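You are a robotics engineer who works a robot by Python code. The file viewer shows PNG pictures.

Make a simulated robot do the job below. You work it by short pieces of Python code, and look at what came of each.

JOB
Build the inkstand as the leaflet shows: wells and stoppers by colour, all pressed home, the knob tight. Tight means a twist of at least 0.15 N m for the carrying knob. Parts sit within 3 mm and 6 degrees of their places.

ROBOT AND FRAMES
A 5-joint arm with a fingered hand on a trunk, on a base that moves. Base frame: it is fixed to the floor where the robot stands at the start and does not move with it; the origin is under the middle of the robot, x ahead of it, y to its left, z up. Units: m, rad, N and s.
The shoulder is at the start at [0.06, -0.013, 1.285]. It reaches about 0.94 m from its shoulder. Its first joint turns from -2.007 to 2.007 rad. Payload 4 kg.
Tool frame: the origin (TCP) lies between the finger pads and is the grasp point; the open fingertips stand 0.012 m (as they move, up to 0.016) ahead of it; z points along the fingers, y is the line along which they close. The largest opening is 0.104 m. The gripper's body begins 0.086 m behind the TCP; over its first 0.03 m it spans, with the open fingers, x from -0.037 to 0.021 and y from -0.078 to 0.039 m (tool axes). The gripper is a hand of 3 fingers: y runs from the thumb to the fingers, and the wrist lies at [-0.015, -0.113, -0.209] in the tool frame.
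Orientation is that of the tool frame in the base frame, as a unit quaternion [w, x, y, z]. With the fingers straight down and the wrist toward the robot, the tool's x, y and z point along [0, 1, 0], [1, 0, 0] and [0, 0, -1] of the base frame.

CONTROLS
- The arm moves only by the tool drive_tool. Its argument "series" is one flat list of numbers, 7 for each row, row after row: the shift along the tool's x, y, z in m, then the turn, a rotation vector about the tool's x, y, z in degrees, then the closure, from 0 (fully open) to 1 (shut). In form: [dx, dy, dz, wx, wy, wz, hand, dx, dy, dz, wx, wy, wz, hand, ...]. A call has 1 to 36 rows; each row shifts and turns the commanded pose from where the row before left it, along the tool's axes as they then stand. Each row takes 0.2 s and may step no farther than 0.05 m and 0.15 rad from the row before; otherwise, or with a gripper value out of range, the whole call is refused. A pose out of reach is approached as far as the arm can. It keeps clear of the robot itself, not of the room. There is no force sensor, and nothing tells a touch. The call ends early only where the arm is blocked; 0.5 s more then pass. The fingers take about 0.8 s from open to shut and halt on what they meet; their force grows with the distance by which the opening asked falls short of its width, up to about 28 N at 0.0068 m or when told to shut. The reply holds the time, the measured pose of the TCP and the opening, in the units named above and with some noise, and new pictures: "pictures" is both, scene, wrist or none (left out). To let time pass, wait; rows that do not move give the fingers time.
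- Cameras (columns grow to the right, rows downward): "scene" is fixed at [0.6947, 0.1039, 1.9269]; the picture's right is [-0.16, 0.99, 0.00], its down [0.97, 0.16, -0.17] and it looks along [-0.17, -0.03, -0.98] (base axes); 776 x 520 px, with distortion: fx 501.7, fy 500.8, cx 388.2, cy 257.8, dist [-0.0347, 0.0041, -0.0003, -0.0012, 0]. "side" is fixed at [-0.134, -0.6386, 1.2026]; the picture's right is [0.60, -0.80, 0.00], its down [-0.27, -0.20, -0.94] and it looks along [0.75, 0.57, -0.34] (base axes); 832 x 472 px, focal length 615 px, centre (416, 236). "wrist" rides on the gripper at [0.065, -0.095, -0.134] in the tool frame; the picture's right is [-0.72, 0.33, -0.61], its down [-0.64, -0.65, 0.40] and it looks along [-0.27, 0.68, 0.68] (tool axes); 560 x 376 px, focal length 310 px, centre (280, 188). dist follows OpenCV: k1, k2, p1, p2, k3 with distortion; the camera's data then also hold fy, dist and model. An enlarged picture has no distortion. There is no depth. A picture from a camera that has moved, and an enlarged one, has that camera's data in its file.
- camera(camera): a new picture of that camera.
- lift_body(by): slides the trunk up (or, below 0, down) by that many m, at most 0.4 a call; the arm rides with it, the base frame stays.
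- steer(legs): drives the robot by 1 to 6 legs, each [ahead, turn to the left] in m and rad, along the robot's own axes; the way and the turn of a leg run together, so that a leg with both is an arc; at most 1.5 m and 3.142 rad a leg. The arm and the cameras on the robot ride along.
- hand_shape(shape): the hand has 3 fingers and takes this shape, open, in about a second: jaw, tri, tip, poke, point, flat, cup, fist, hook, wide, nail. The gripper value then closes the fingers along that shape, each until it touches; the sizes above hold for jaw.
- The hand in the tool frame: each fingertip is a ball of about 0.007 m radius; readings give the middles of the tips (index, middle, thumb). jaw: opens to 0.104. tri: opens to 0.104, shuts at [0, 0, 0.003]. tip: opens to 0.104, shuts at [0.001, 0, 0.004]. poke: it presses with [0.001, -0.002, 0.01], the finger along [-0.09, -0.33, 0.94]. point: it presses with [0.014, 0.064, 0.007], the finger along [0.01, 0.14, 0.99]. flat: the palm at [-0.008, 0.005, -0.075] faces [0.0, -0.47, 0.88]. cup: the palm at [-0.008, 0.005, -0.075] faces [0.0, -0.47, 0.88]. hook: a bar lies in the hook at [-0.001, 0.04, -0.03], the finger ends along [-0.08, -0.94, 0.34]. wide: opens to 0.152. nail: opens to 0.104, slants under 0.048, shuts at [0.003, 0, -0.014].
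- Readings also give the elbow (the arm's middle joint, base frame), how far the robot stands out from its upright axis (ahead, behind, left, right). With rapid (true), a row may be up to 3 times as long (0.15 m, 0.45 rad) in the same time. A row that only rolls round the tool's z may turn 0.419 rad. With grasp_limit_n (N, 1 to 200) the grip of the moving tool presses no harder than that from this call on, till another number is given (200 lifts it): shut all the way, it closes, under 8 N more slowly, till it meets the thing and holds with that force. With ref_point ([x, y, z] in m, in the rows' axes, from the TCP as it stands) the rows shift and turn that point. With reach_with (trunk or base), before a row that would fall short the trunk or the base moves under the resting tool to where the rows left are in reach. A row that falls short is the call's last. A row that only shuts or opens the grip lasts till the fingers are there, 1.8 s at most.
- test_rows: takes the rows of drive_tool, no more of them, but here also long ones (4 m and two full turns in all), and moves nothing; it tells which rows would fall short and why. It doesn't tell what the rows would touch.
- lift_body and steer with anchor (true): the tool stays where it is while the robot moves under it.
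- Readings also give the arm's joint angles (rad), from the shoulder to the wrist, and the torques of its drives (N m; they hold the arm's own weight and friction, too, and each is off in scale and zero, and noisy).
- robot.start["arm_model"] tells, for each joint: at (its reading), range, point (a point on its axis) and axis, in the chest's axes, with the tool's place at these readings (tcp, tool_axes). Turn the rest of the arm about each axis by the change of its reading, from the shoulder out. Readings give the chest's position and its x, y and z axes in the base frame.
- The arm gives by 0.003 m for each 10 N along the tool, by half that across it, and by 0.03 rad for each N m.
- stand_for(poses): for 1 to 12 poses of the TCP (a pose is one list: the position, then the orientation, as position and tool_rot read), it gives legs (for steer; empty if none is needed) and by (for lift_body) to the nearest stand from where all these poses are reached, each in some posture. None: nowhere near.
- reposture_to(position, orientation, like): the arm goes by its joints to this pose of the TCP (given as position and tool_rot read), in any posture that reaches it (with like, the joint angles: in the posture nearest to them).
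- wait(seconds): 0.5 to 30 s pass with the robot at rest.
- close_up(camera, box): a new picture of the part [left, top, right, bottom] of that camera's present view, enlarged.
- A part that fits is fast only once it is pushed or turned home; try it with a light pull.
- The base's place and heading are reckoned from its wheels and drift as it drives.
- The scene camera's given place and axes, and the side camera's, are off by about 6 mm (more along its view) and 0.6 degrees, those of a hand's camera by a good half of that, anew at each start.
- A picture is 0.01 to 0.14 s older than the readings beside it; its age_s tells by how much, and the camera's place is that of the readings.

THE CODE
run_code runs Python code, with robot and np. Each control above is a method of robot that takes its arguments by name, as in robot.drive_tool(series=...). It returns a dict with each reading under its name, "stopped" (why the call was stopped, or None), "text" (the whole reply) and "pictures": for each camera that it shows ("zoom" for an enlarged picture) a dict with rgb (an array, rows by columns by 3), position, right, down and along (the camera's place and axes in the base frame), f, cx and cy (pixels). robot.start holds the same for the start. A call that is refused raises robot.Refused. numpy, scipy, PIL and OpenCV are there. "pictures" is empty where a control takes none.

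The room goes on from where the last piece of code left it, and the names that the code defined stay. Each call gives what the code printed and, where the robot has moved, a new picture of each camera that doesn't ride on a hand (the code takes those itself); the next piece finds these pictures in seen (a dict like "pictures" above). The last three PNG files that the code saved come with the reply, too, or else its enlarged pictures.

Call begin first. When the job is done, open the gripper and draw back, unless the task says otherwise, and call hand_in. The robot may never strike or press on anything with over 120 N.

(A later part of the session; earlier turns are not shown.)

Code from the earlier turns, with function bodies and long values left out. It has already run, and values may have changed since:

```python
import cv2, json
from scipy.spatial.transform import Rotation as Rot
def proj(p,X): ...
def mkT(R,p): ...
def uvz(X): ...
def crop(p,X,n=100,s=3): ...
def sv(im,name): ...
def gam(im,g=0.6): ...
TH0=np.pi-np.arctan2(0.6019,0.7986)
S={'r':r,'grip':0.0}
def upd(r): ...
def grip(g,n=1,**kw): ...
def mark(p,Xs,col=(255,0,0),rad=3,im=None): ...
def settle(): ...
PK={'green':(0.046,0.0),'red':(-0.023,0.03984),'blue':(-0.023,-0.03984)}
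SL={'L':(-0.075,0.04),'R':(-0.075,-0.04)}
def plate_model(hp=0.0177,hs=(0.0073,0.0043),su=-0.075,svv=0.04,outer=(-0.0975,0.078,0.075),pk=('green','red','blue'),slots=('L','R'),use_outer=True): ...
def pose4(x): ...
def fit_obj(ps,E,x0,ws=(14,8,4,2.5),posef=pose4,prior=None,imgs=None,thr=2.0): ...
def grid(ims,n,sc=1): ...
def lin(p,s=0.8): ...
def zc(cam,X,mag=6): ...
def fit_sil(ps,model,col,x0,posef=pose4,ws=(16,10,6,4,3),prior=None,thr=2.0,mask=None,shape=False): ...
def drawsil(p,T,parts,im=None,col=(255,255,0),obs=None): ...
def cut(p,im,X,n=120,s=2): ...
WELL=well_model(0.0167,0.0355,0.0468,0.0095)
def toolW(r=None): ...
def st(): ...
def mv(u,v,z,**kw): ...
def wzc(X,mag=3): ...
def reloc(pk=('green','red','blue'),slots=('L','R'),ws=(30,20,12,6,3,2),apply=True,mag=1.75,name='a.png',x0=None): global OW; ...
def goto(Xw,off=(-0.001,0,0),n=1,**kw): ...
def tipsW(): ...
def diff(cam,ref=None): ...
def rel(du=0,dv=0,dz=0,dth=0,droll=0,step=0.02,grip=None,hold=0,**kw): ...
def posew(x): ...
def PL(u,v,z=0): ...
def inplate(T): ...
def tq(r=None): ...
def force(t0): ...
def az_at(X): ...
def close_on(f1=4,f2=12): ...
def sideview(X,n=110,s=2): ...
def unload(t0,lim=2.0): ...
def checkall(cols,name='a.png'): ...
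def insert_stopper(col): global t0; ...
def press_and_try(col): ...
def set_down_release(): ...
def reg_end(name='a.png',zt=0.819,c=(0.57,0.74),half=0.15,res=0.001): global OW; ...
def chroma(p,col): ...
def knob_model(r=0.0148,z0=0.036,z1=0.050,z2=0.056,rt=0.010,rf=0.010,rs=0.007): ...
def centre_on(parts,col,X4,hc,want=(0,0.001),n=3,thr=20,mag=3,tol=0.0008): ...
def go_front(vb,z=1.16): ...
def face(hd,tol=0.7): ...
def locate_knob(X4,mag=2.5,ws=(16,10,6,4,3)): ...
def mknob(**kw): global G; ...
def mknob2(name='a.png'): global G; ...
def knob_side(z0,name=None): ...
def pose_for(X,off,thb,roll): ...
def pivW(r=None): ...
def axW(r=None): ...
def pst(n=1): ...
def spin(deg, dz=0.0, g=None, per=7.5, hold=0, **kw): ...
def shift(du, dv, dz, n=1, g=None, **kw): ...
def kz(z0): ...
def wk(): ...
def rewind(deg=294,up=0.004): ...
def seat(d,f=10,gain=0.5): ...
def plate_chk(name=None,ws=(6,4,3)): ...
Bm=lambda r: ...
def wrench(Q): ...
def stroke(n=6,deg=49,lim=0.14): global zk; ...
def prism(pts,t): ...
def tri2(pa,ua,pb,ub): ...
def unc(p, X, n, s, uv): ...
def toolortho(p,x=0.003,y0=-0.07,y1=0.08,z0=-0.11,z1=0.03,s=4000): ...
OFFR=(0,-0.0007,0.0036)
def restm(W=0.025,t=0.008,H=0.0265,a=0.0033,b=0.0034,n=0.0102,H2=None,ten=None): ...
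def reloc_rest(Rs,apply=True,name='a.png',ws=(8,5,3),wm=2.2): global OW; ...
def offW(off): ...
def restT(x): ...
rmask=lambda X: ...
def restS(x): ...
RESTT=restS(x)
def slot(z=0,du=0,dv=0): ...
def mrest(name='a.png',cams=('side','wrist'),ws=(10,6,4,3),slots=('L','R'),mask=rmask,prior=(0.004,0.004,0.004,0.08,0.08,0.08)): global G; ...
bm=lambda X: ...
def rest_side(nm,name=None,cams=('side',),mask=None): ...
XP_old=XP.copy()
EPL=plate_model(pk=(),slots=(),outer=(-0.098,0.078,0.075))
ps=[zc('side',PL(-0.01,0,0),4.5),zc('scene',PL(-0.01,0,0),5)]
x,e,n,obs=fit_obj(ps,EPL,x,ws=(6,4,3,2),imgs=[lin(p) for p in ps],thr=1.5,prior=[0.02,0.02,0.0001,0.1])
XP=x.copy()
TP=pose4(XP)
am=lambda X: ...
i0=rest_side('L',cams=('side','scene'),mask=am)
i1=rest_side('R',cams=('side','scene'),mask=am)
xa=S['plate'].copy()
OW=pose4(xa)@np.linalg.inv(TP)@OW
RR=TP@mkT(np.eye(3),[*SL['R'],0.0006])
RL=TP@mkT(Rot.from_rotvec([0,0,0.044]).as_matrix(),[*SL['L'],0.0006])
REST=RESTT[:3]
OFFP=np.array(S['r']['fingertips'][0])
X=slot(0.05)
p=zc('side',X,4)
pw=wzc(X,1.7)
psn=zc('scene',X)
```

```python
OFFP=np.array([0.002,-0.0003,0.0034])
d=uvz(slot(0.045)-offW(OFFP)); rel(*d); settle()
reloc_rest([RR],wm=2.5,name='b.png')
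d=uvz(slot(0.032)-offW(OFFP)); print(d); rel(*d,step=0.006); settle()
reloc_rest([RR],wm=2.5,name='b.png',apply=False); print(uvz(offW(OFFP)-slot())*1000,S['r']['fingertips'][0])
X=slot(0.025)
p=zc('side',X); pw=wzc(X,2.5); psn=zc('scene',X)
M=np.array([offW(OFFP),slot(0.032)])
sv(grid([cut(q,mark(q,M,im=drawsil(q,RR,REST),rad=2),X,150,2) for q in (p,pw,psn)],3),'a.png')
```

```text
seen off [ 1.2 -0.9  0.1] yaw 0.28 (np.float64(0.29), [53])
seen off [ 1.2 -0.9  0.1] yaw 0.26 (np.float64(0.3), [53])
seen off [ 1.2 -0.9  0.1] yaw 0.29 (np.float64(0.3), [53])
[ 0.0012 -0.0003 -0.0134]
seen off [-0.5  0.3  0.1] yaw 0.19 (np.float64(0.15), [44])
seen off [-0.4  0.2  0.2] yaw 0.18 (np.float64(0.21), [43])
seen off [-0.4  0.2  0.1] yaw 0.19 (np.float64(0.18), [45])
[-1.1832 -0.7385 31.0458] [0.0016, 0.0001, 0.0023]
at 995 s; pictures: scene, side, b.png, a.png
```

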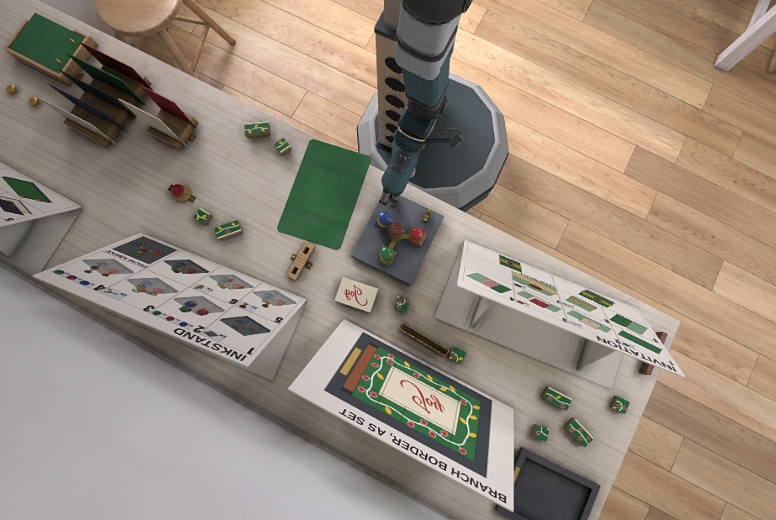

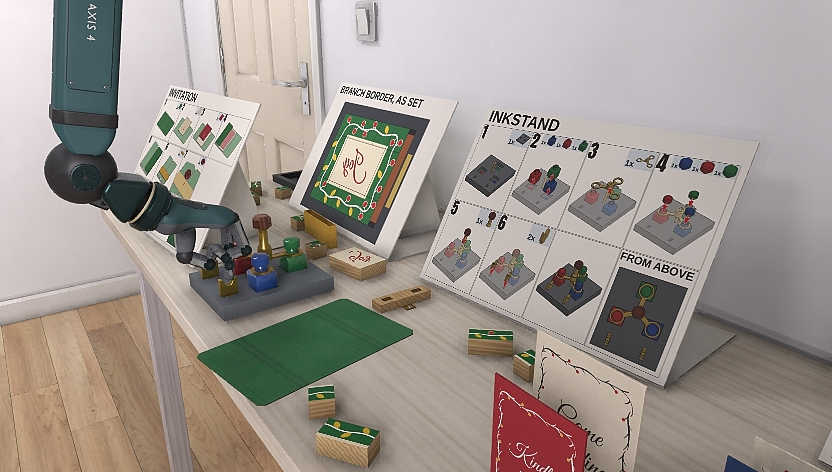

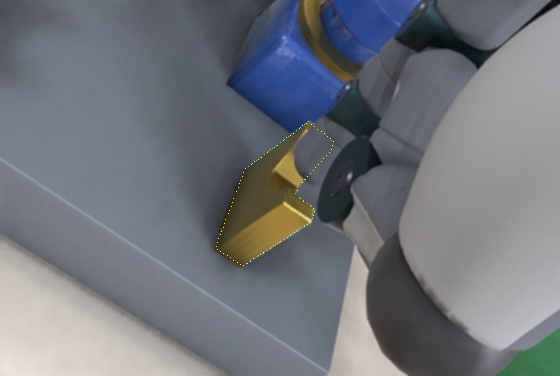

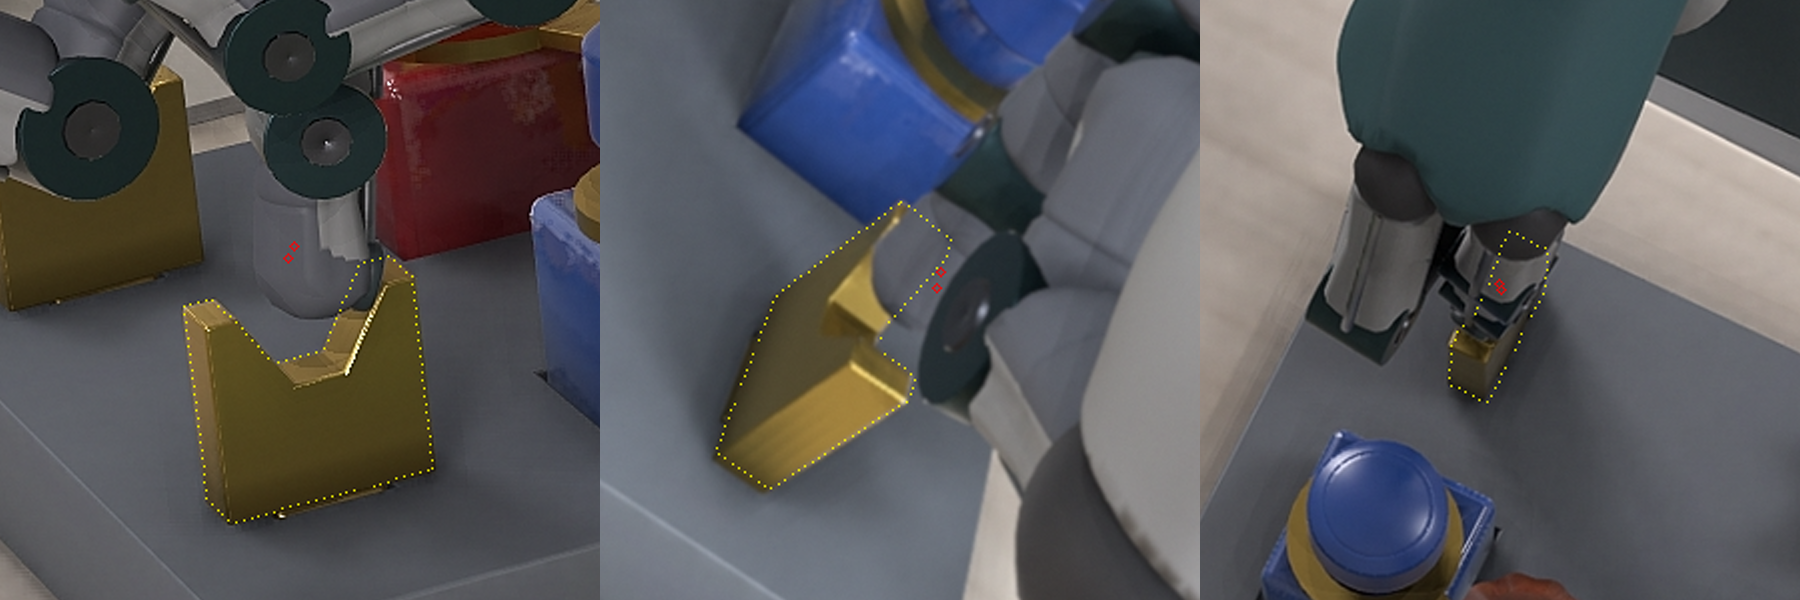

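```python
psn=zc('scene',slot(0.04)); im=np.ascontiguousarray(np.asarray(psn['rgb']).astype(np.uint8)); X=slot(0.04)
big=crop(psn,X,80,5); u0,v0=proj(psn,X)
def P2(Xw): uv=proj(psn,Xw); return (int((uv[0]-u0+80)*5),int((uv[1]-v0+80)*5))
for z,c in ((0.031,(255,0,0)),(0.045,(0,255,0)),(0.07,(0,128,255))):
    cv2.line(big,P2(slot(z,-0.015)),P2(slot(z,0.02)),c,1)
    for du in(0,0.01): cv2.circle(big,P2(slot(z,du)),3,c,1)
p=zc('side',slot(0.035)); b2=crop(p,slot(0.035),130,3); u0,v0=proj(p,slot(0.035))
for z in(0.025,0.031,0.045):
    uv=proj(p,slot(z)); cv2.circle(b2,(int((uv[0]-u0+130)*3),int((uv[1]-v0+130)*3)),3,(255,0,0),1)
sv(grid([gam(big) if False else big,b2],2),'a.png'); print(np.linalg.norm(np.array(P2(slot(0.04,0,0.01)))-P2(slot(0.04)))/10,'px/mm')
```

```text
13.465882815471105 px/mm
at 995 s; pictures: a.png
```

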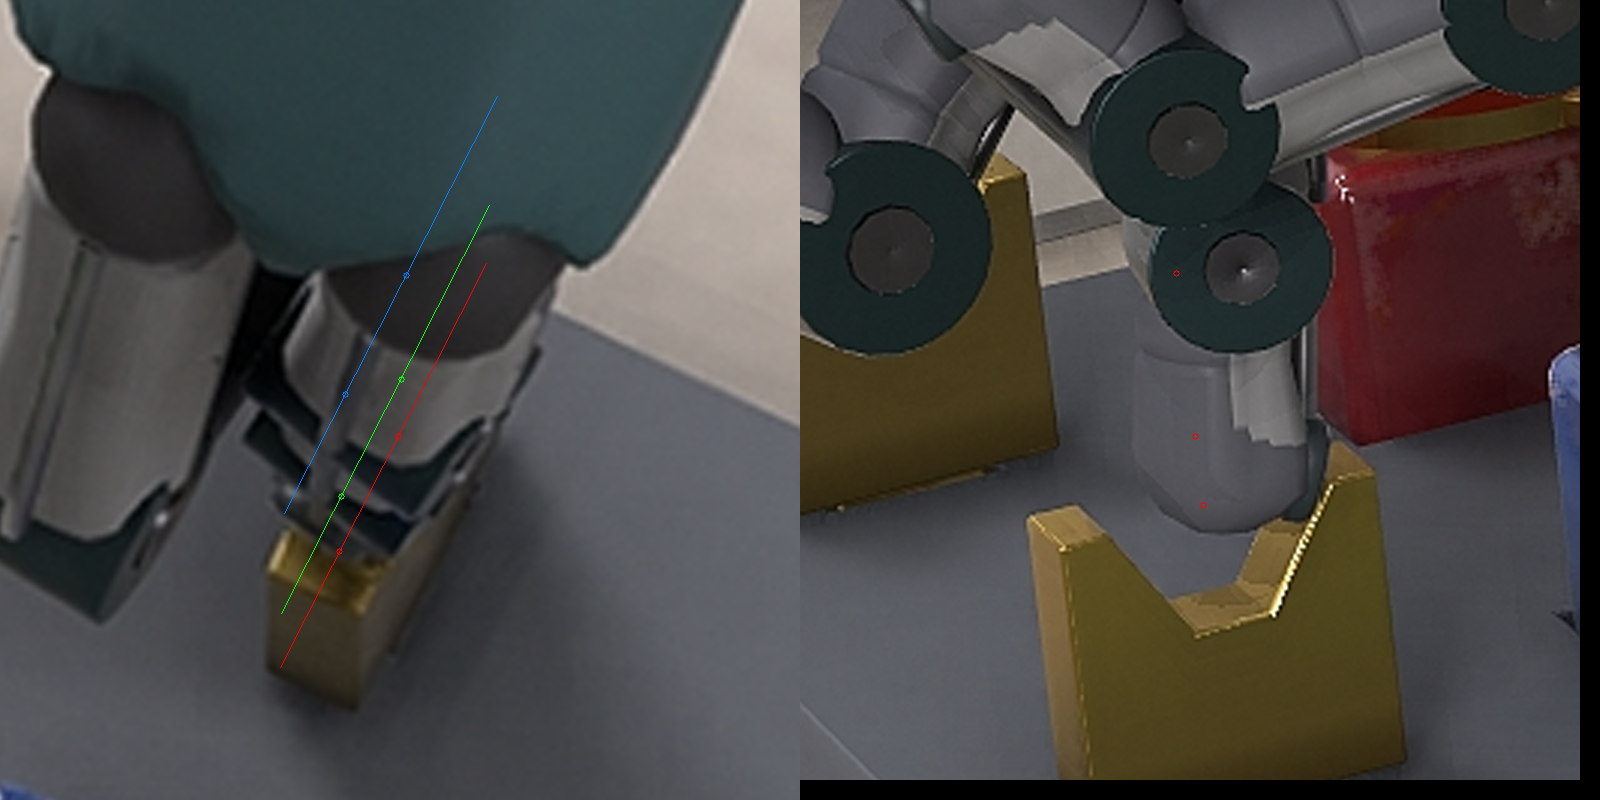

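```python
rel(-0.0013,0.0013,0); t0=np.mean([tq(settle()) for i in range(3)],0)
z0=toolW()[2,3]; c=0
for i in range(14):
    rel(0,0,-0.0015); c+=1.5; F=force(t0); ft=np.array(S['r']['fingertips'][0])
    print('cmd %.1f got %.1f'%(c,(z0-toolW()[2,3])*1000),'F',F.round(1),'tip',(ft*1000).round(1))
    if F[2]>19 or abs(F[1])>4.5 or abs(F[0])>7 or abs(ft[0]-0.002)>0.003 or S['r']['stopped']: break
X=slot(0.025); p=zc('side',X); psn=zc('scene',X); i1=rest_side('R')
sv(grid([i1,crop(psn,X,100,3)],2),'a.png')
```

```text
cmd 1.5 got 0.3 F [ 1.7  0.7 -1.6] tip [2.  0.6 3.3]
cmd 3.0 got 2.6 F [-0.5  1.3  2.5] tip [2.  0.6 3.3]
cmd 4.5 got 3.2 F [-1.2  1.   2.2] tip [2.  0.6 3.3]
cmd 6.0 got 3.2 F [-1.2  2.1  3.1] tip [2.  0.6 3.3]
cmd 7.5 got 3.6 F [-3.4  0.2  6.4] tip [1.6 0.4 3.2]
cmd 9.0 got 3.5 F [-2.5  2.2  6.8] tip [ 2.7 -0.4  3.2]
cmd 10.5 got 6.8 F [-2.5  1.4 11.4] tip [ 2.7 -0.4  3.2]
cmd 12.0 got 5.1 F [-1.6  4.3 12.7] tip [ 1.9 -1.   3. ]
cmd 13.5 got 5.3 F [-0.9  0.8 14.9] tip [ 2.4 -1.9  2.2]
cmd 15.0 got 6.7 F [-2.9  0.4 19.9] tip [ 2.2 -1.9  3.3]
R rest [ 0.26 -0.02  0.34] yaw 0.8 [0.4 1. ] (np.float64(0.2), [57])
at 1003 s; pictures: scene, side, a.png
```

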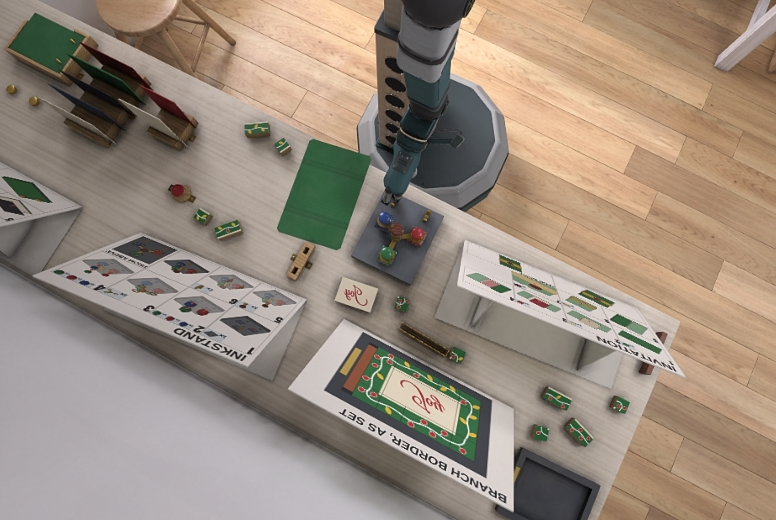

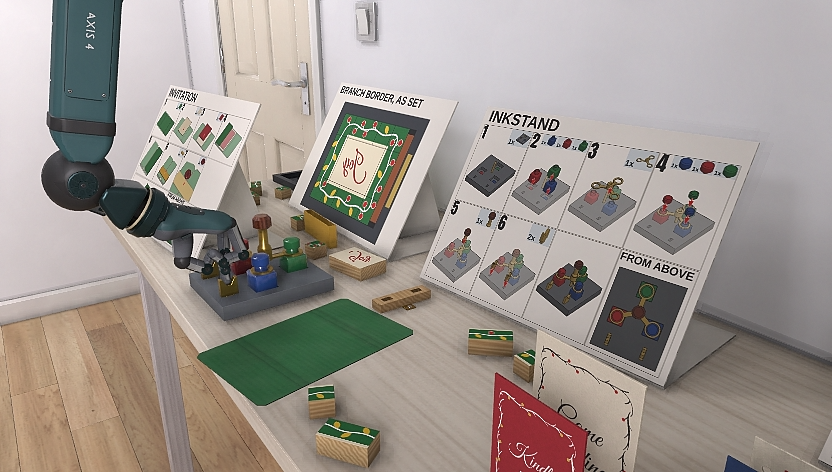

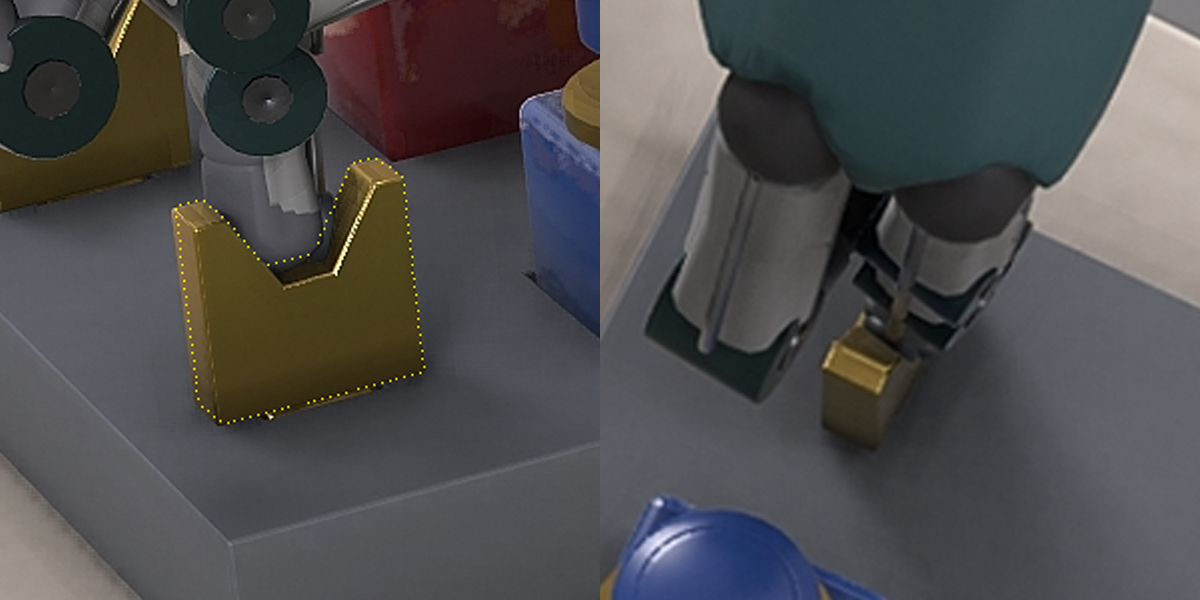

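```python
rel(0,0,-0.0012); settle(); print(force(t0).round(1),S['r']['fingertips'][0]); rest_side('R')
rel(0,0,0.012,step=0.004); print(force(t0).round(1)); rel(0,0,0.02,step=0.01); rel(-0.012,0,0.06,step=0.02)
rest_side('R'); rest_side('L')
upd(robot.hand_shape(shape='tip')); S['grip']=0; grip(0.68,3); print(S['r']['finger_gap'],S['r']['fingertips'])
goto(slot(0.075,-0.002),off=OFFR,thb=TH0-np.radians(11),step=0.015); settle()
reloc_rest([RR],wm=2.2,name='b.png')
d=uvz(slot(0.045,-0.002)-offW(OFFR)); rel(*d,step=0.01); settle()
reloc_rest([RR],wm=2.5,name='b.png'); print(uvz(offW(OFFR)-slot())*1000); st()
def topview(zs=(0.02,0.035,0.06),name='a.png'):
    X=slot(0.035); psn=zc('scene',X); big=crop(psn,X,110,3.5); u0,v0=proj(psn,X)
    def P2(Xw): uv=proj(psn,Xw); return (int((uv[0]-u0+110)*3.5),int((uv[1]-v0+110)*3.5))
    for z,c in zip(zs,((255,0,0),(0,255,0),(0,128,255))): cv2.line(big,P2(slot(z,-0.03,-0.0006)),P2(slot(z,0.04,-0.0006)),c,1)
    p=zc('side',X); sv(grid([big,cut(p,mark(p,tipsW(),rad=2),X,200,1.9)],2),name)
topview(zs=(0.026,0.049,0.062))
```

```text
[-4.9  1.8 24.6] [0.0025, -0.0002, 0.0023]
R rest [ 0.25 -0.02  0.34] yaw 0.9 [0.6 1. ] (np.float64(0.15), [56])
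[-2.4  4.8 -3.8]
R rest [ 0.23 -0.03  0.49] yaw 0.9 [0.1 0.3] (np.float64(0.36), [64])
L rest [ 0.27 -0.01  0.41] yaw 2.8 [-0.  -0.1] (np.float64(0.27), [60])
0.0346 [[-0.0002, 0.0242, 0.0031], [-0.0083, -0.0039, -0.0463], [-0.0001, -0.0253, 0.0029]]
seen off [ 0.4 -0.2  0.1] yaw 0.10 (np.float64(0.29), [41])
seen off [ 0.5 -0.3  0.1] yaw 0.12 (np.float64(0.29), [41])
seen off [ 0.5 -0.3  0.1] yaw 0.12 (np.float64(0.33), [42])
seen off [ 0.  -0.7  0. ] yaw 0.17 (np.float64(0.33), [44])
seen off [ 0.1 -0.7  0. ] yaw 0.18 (np.float64(0.33), [44])
seen off [ 0.1 -0.7  0. ] yaw 0.19 (np.float64(0.34), [44])
[-0.6617 -0.6307 46.3522]
t 1016.5 tcp [0.3287 0.1708 0.8731] az -1.0 z-axis [ 0.1932 -0.0028 -0.9811] gap 0.0348 base [-0.1338  0.1055 91.9432] trunk 1.3311 J [ 1.623  1.222  2.079 -1.     0.   ] tq [  0.98 -16.55  -0.53  -0.85   0.  ]
at 1016 s; pictures: scene, side, b.png, a.png
```

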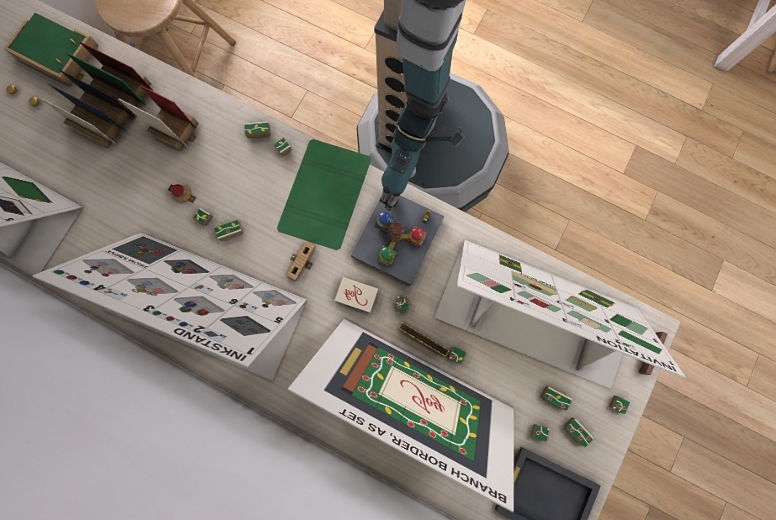

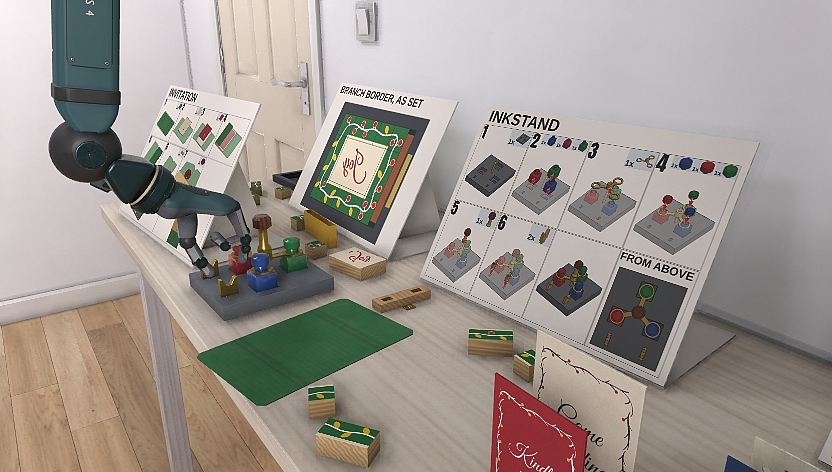

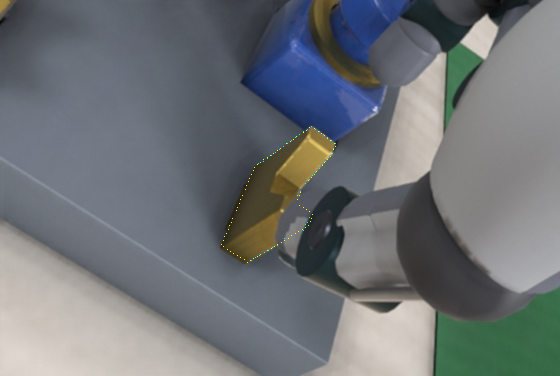

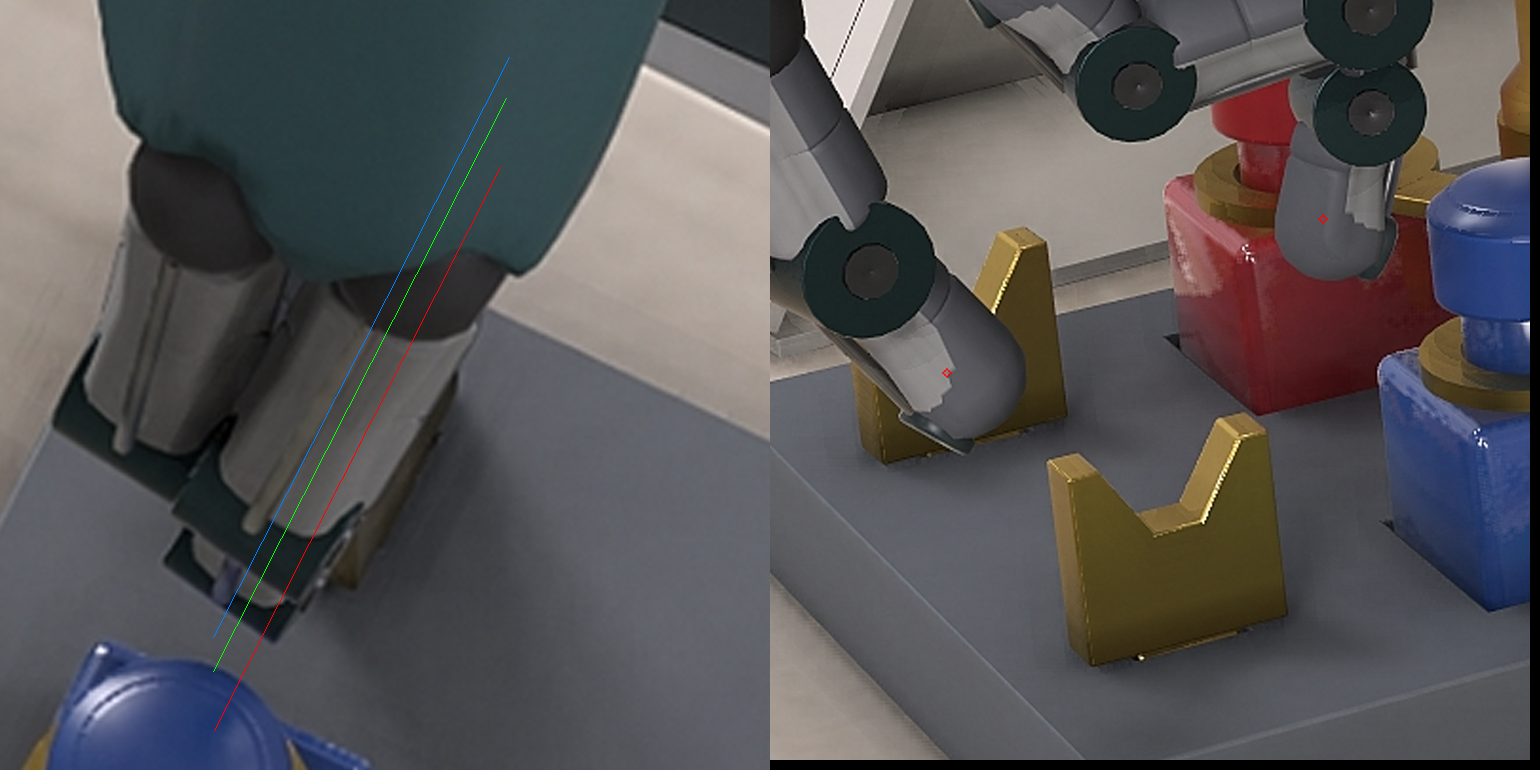

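```python
rel(-0.0012,0.0012,0); t0=np.mean([tq(settle()) for i in range(3)],0)
ok=True
for i in range(5):
    rel(0,0,-0.0054,step=0.003); F=force(t0)
    if np.linalg.norm(F)>4.5: print('contact',F); ok=False; break
print(uvz(offW(OFFR)-slot())*1000,F.round(1))
topview(zs=(0.026,0.021,0.035),name='b.png')
if ok:
    t0=np.mean([tq(settle()) for i in range(3)],0)
    close_on(3,8); print(force(t0).round(1)); i0=rest_side('R')
    if S['r']['finger_gap']>0.019:
        for i in range(4):
            rel(0,0,0.001); F=np.mean([(settle(),force(t0))[1] for i in range(2)],0); print('pull',F.round(1),S['r']['finger_gap']); i1=rest_side('R')
            if F[2]<-3.5 or S['r']['finger_gap']<0.019: break
        sv(grid([i0,i1],2),'a.png')
```

```text
[-1.7835  1.8374 20.1522] [-0.2  0.1 -0.1]
0.024 [[0.0, 0.0189, 0.0036], [-0.0085, -0.0045, -0.0488], [0.0001, -0.0192, 0.0029]]
0.0226 [[-0.0001, 0.0175, 0.0039], [-0.0072, -0.0035, -0.0578], [0.0002, -0.0195, 0.0031]]
[-1.1  0.2 -1.6]
R rest [ 0.21 -0.03  0.42] yaw 0.9 [0.2 1.1] (np.float64(0.55), [63])
pull [-0.3 -1.4 -1.8] 0.0228
R rest [ 0.22 -0.03  0.46] yaw 0.7 [0.2 0.6] (np.float64(0.45), [63])
pull [-1.9 -1.9 -3. ] 0.0222
R rest [ 0.21 -0.03  0.49] yaw 0.8 [0.2 0.3] (np.float64(0.47), [64])
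pull [-1.9  0.1 -5.5] 0.0224
R rest [ 0.22 -0.03  0.44] yaw 0.9 [0.1 1. ] (np.float64(0.51), [63])
at 1030 s; pictures: scene, side, b.png, a.png
```

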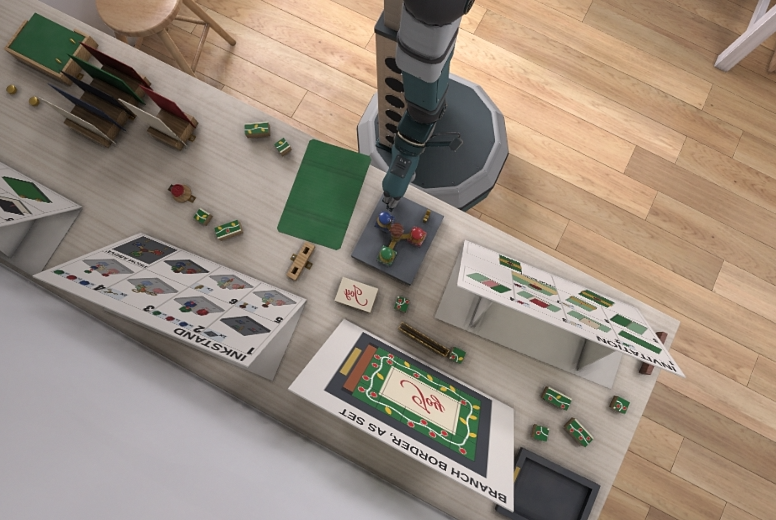

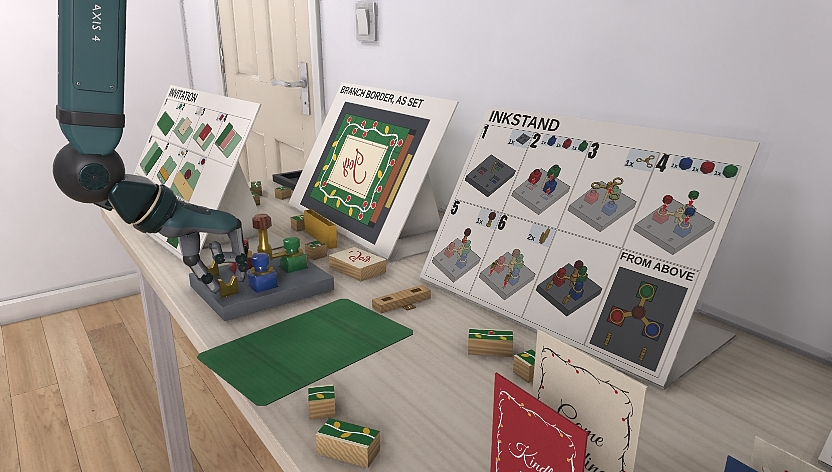

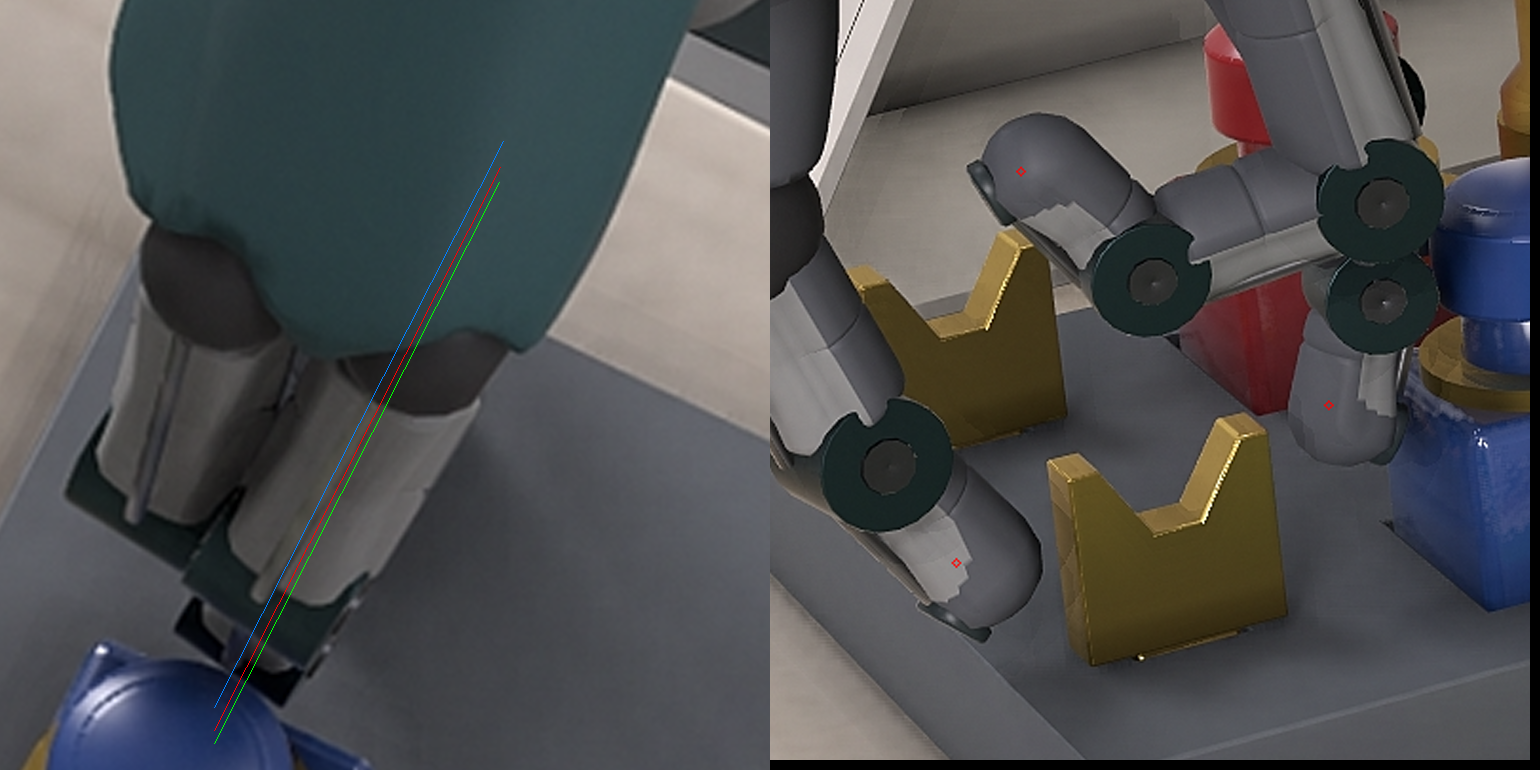

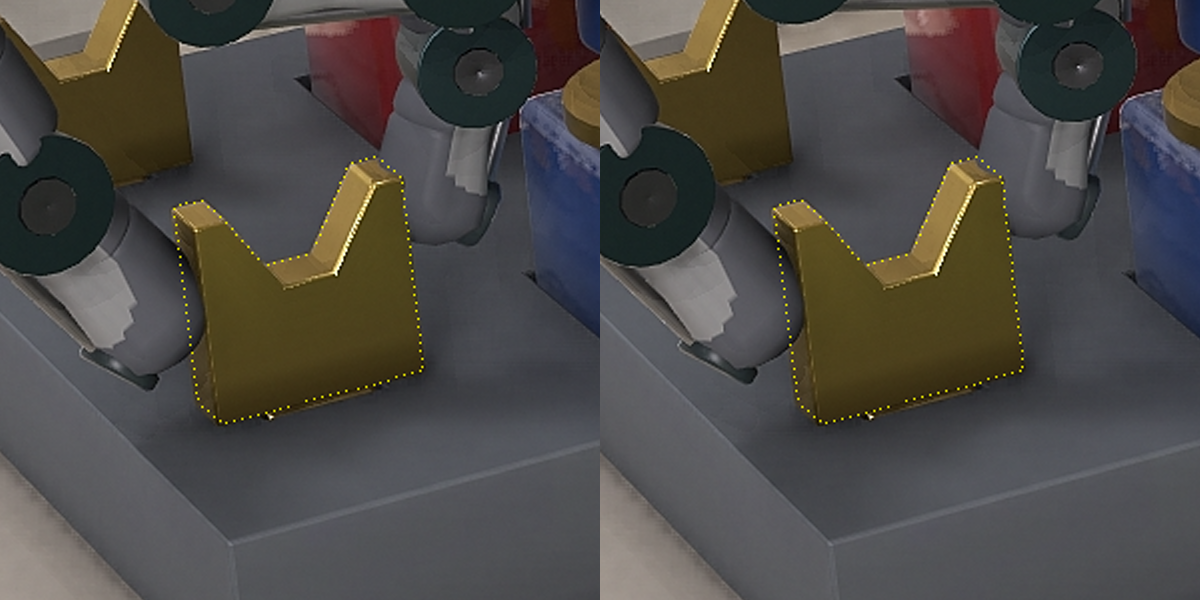

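```python
rel(0,0,-0.0025); grip(0.70,3); print(S['r']['finger_gap'],force(t0).round(1))
rel(-0.0012,0,0); rel(0,0,0.01,step=0.004); print(force(t0).round(1)); rel(0,0,0.02,step=0.008); rel(-0.018,0,0.09,step=0.02)
rel(-0.02,-0.03,0.09,step=0.03); upd(robot.hand_shape(shape='jaw')); S['grip']=0; grip(0.0,3,grasp_limit_n=200); st()
upd(robot.wait(seconds=2))
plate_chk(); knob_side(0.0423)
rest_side('L',cams=('side','scene'),mask=am); rest_side('R',cams=('side','scene'),mask=am)
checkall(['green','blue','red'],'b.png')
for c in ('green','red','blue'):
    ps=[zc('scene',PL(*PK[c],0.01)),zc('side',PL(*PK[c],0.01))]
    x=fit_sil(ps,WELL[:1],c,[*PL(*PK[c],-0.012),XP[3],0,0],posef=posew,prior=[0.002,0.002,0.002,0.05,0.02,0.02],ws=(6,4,3),mask=lambda X: X[2]>0.014); a=inplate(posew(x)); print(c,'well off',((a[0]-[*PK[c],-0.012])*1000).round(1),'yaw %.1f'%a[1],a[2].round(1),S['fit'])
p=zc('side',PL(-0.01,0,0.035),4); q=zc('scene',PL(-0.01,0,0.03),5); sv(grid([p['rgb'],q['rgb']],2),'a.png')
```

```text
0.0312 [ 0.2 -0.2 -0.2]
[-1.2 -0.1  2.1]
t 1039.0 tcp [0.2895 0.1435 1.0549] az -5.4 z-axis [ 0.1893 -0.0148 -0.9818] gap 0.0991 base [-0.1339  0.1055 91.9432] trunk 1.3311 J [ 1.693  0.593  2.501 -0.791  0.003] tq [  0.92 -12.58  -2.01  -0.9    0.03]
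   plate [ 0.1 -0.  -0.2] yaw 0.01 res 0.27 123
knob z 42.10 [ 0.1 -0.1] [ 0.1 -0.4] (np.float64(0.32), [119])
L rest [-0.01 -0.17  0.54] yaw 2.6 [ 0.2 -0.6] (np.float64(0.55), [76, 30])
R rest [-0.21 -0.35  0.71] yaw 0.6 [ 0.4 -0.2] (np.float64(0.62), [80, 31])
yoke [ 0.4 -0.4 24.1] 0.0 [0.  0.1] (np.float64(0.37), [112, 124])
green stopper off [-0.6 -1.6 -0.4] [0.7 0.9] (np.float64(0.35), [39, 56])
blue stopper off [-0.2  0.2 -0.3] [-0.3 -0.1] (np.float64(0.42), [41, 61])
red stopper off [ 0.1 -0.6 -0.6] [-0.1  1. ] (np.float64(0.31), [41, 57])
green well off [-0.8 -2.   0.2] yaw -1.1 [0.8 0.9] (np.float64(0.56), [38, 47])
red well off [-0.3 -1.  -0.6] yaw -2.3 [ 0.  -0.1] (np.float64(0.3), [29, 35])
blue well off [-0.6 -0.7 -0.7] yaw -0.4 [0.2 1. ] (np.float64(0.35), [31, 50])
at 1041 s; pictures: scene, side, b.png, a.png
```

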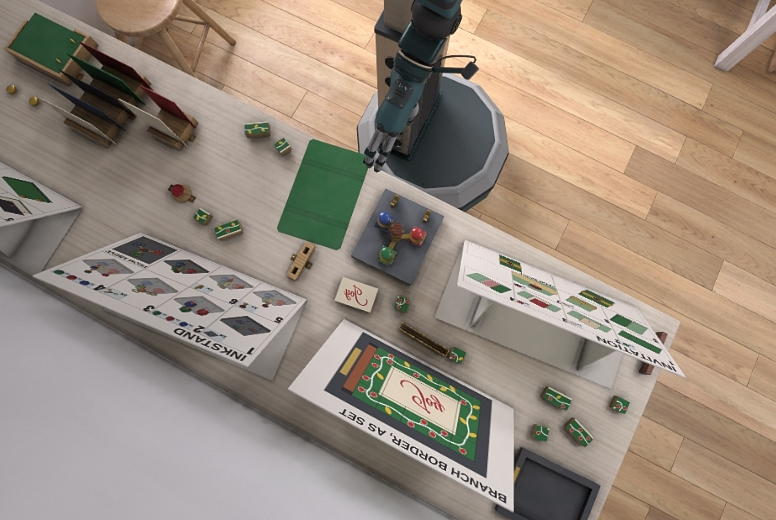

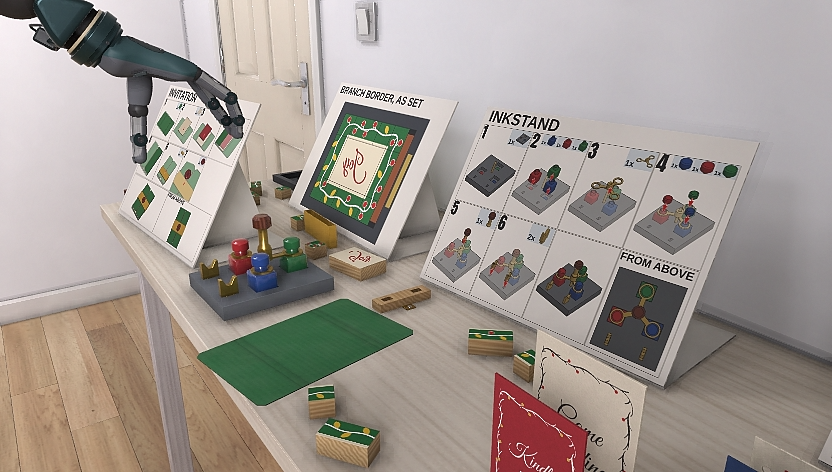

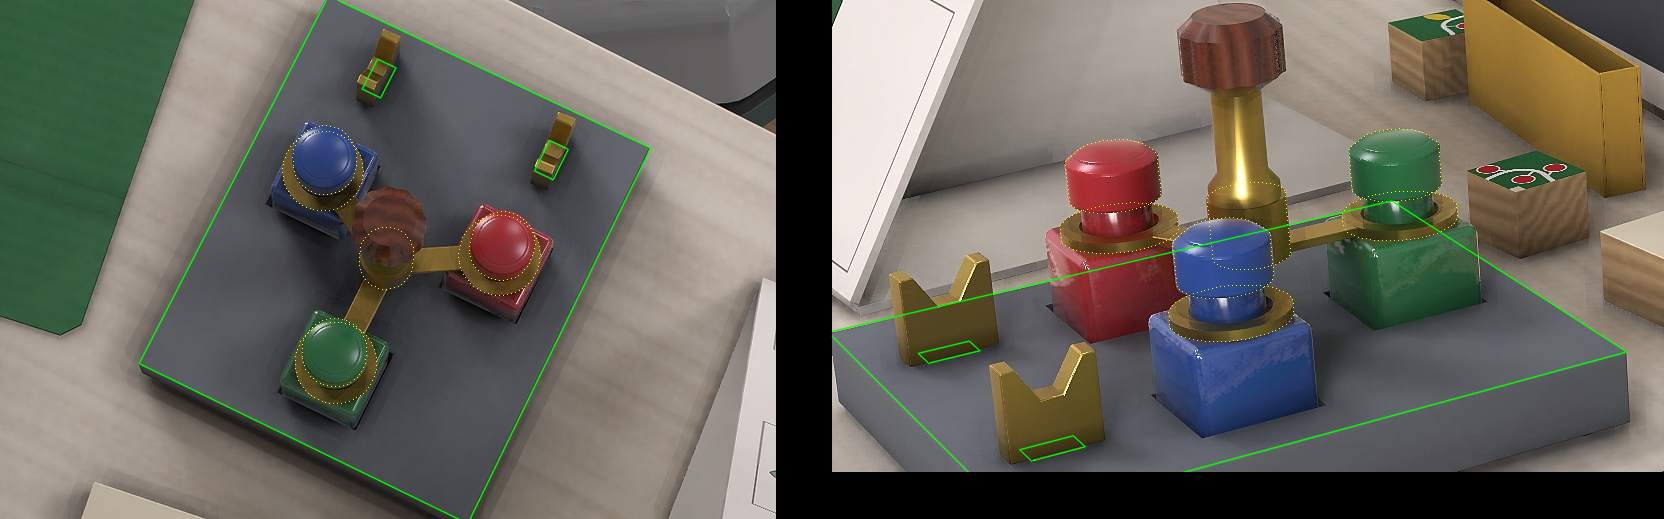

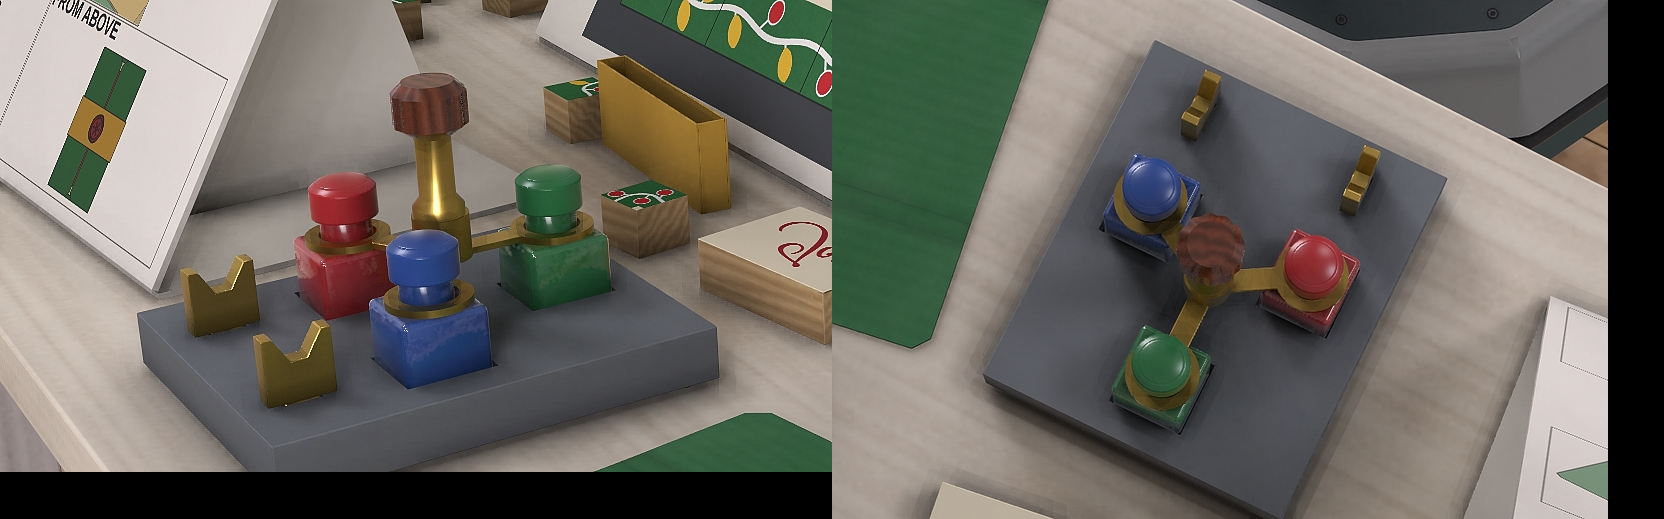

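```python
sv(diff('scene'),'a.png'); sv(diff('side'),'b.png'); st()
```

```text
t 1041.0 tcp [0.2895 0.1435 1.0549] az -5.4 z-axis [ 0.1893 -0.0148 -0.9818] gap 0.0991 base [-0.1339  0.1055 91.9432] trunk 1.3311 J [ 1.693  0.593  2.501 -0.791  0.003] tq [  0.87 -12.44  -1.91  -0.82   0.01]
at 1041 s; pictures: a.png, b.png
```

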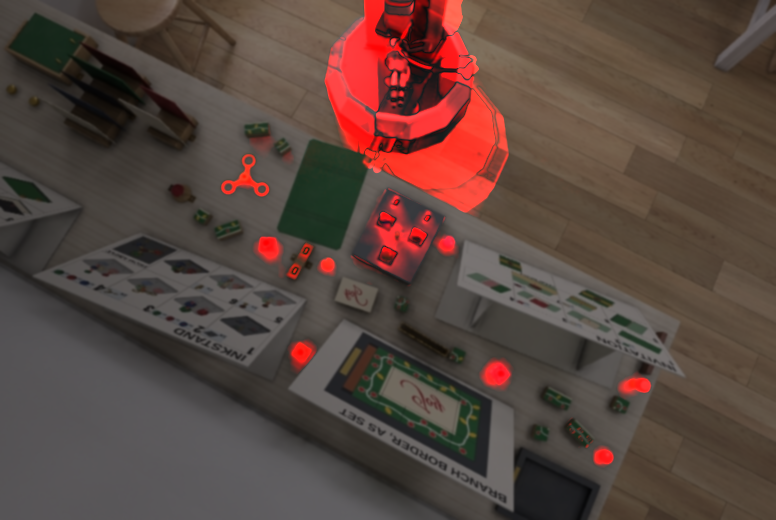

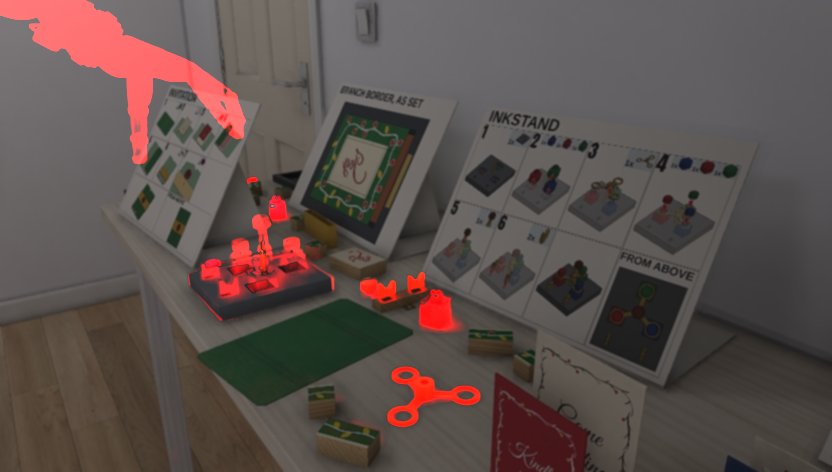

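Request:
hand_in()

```text
Handed in.
```

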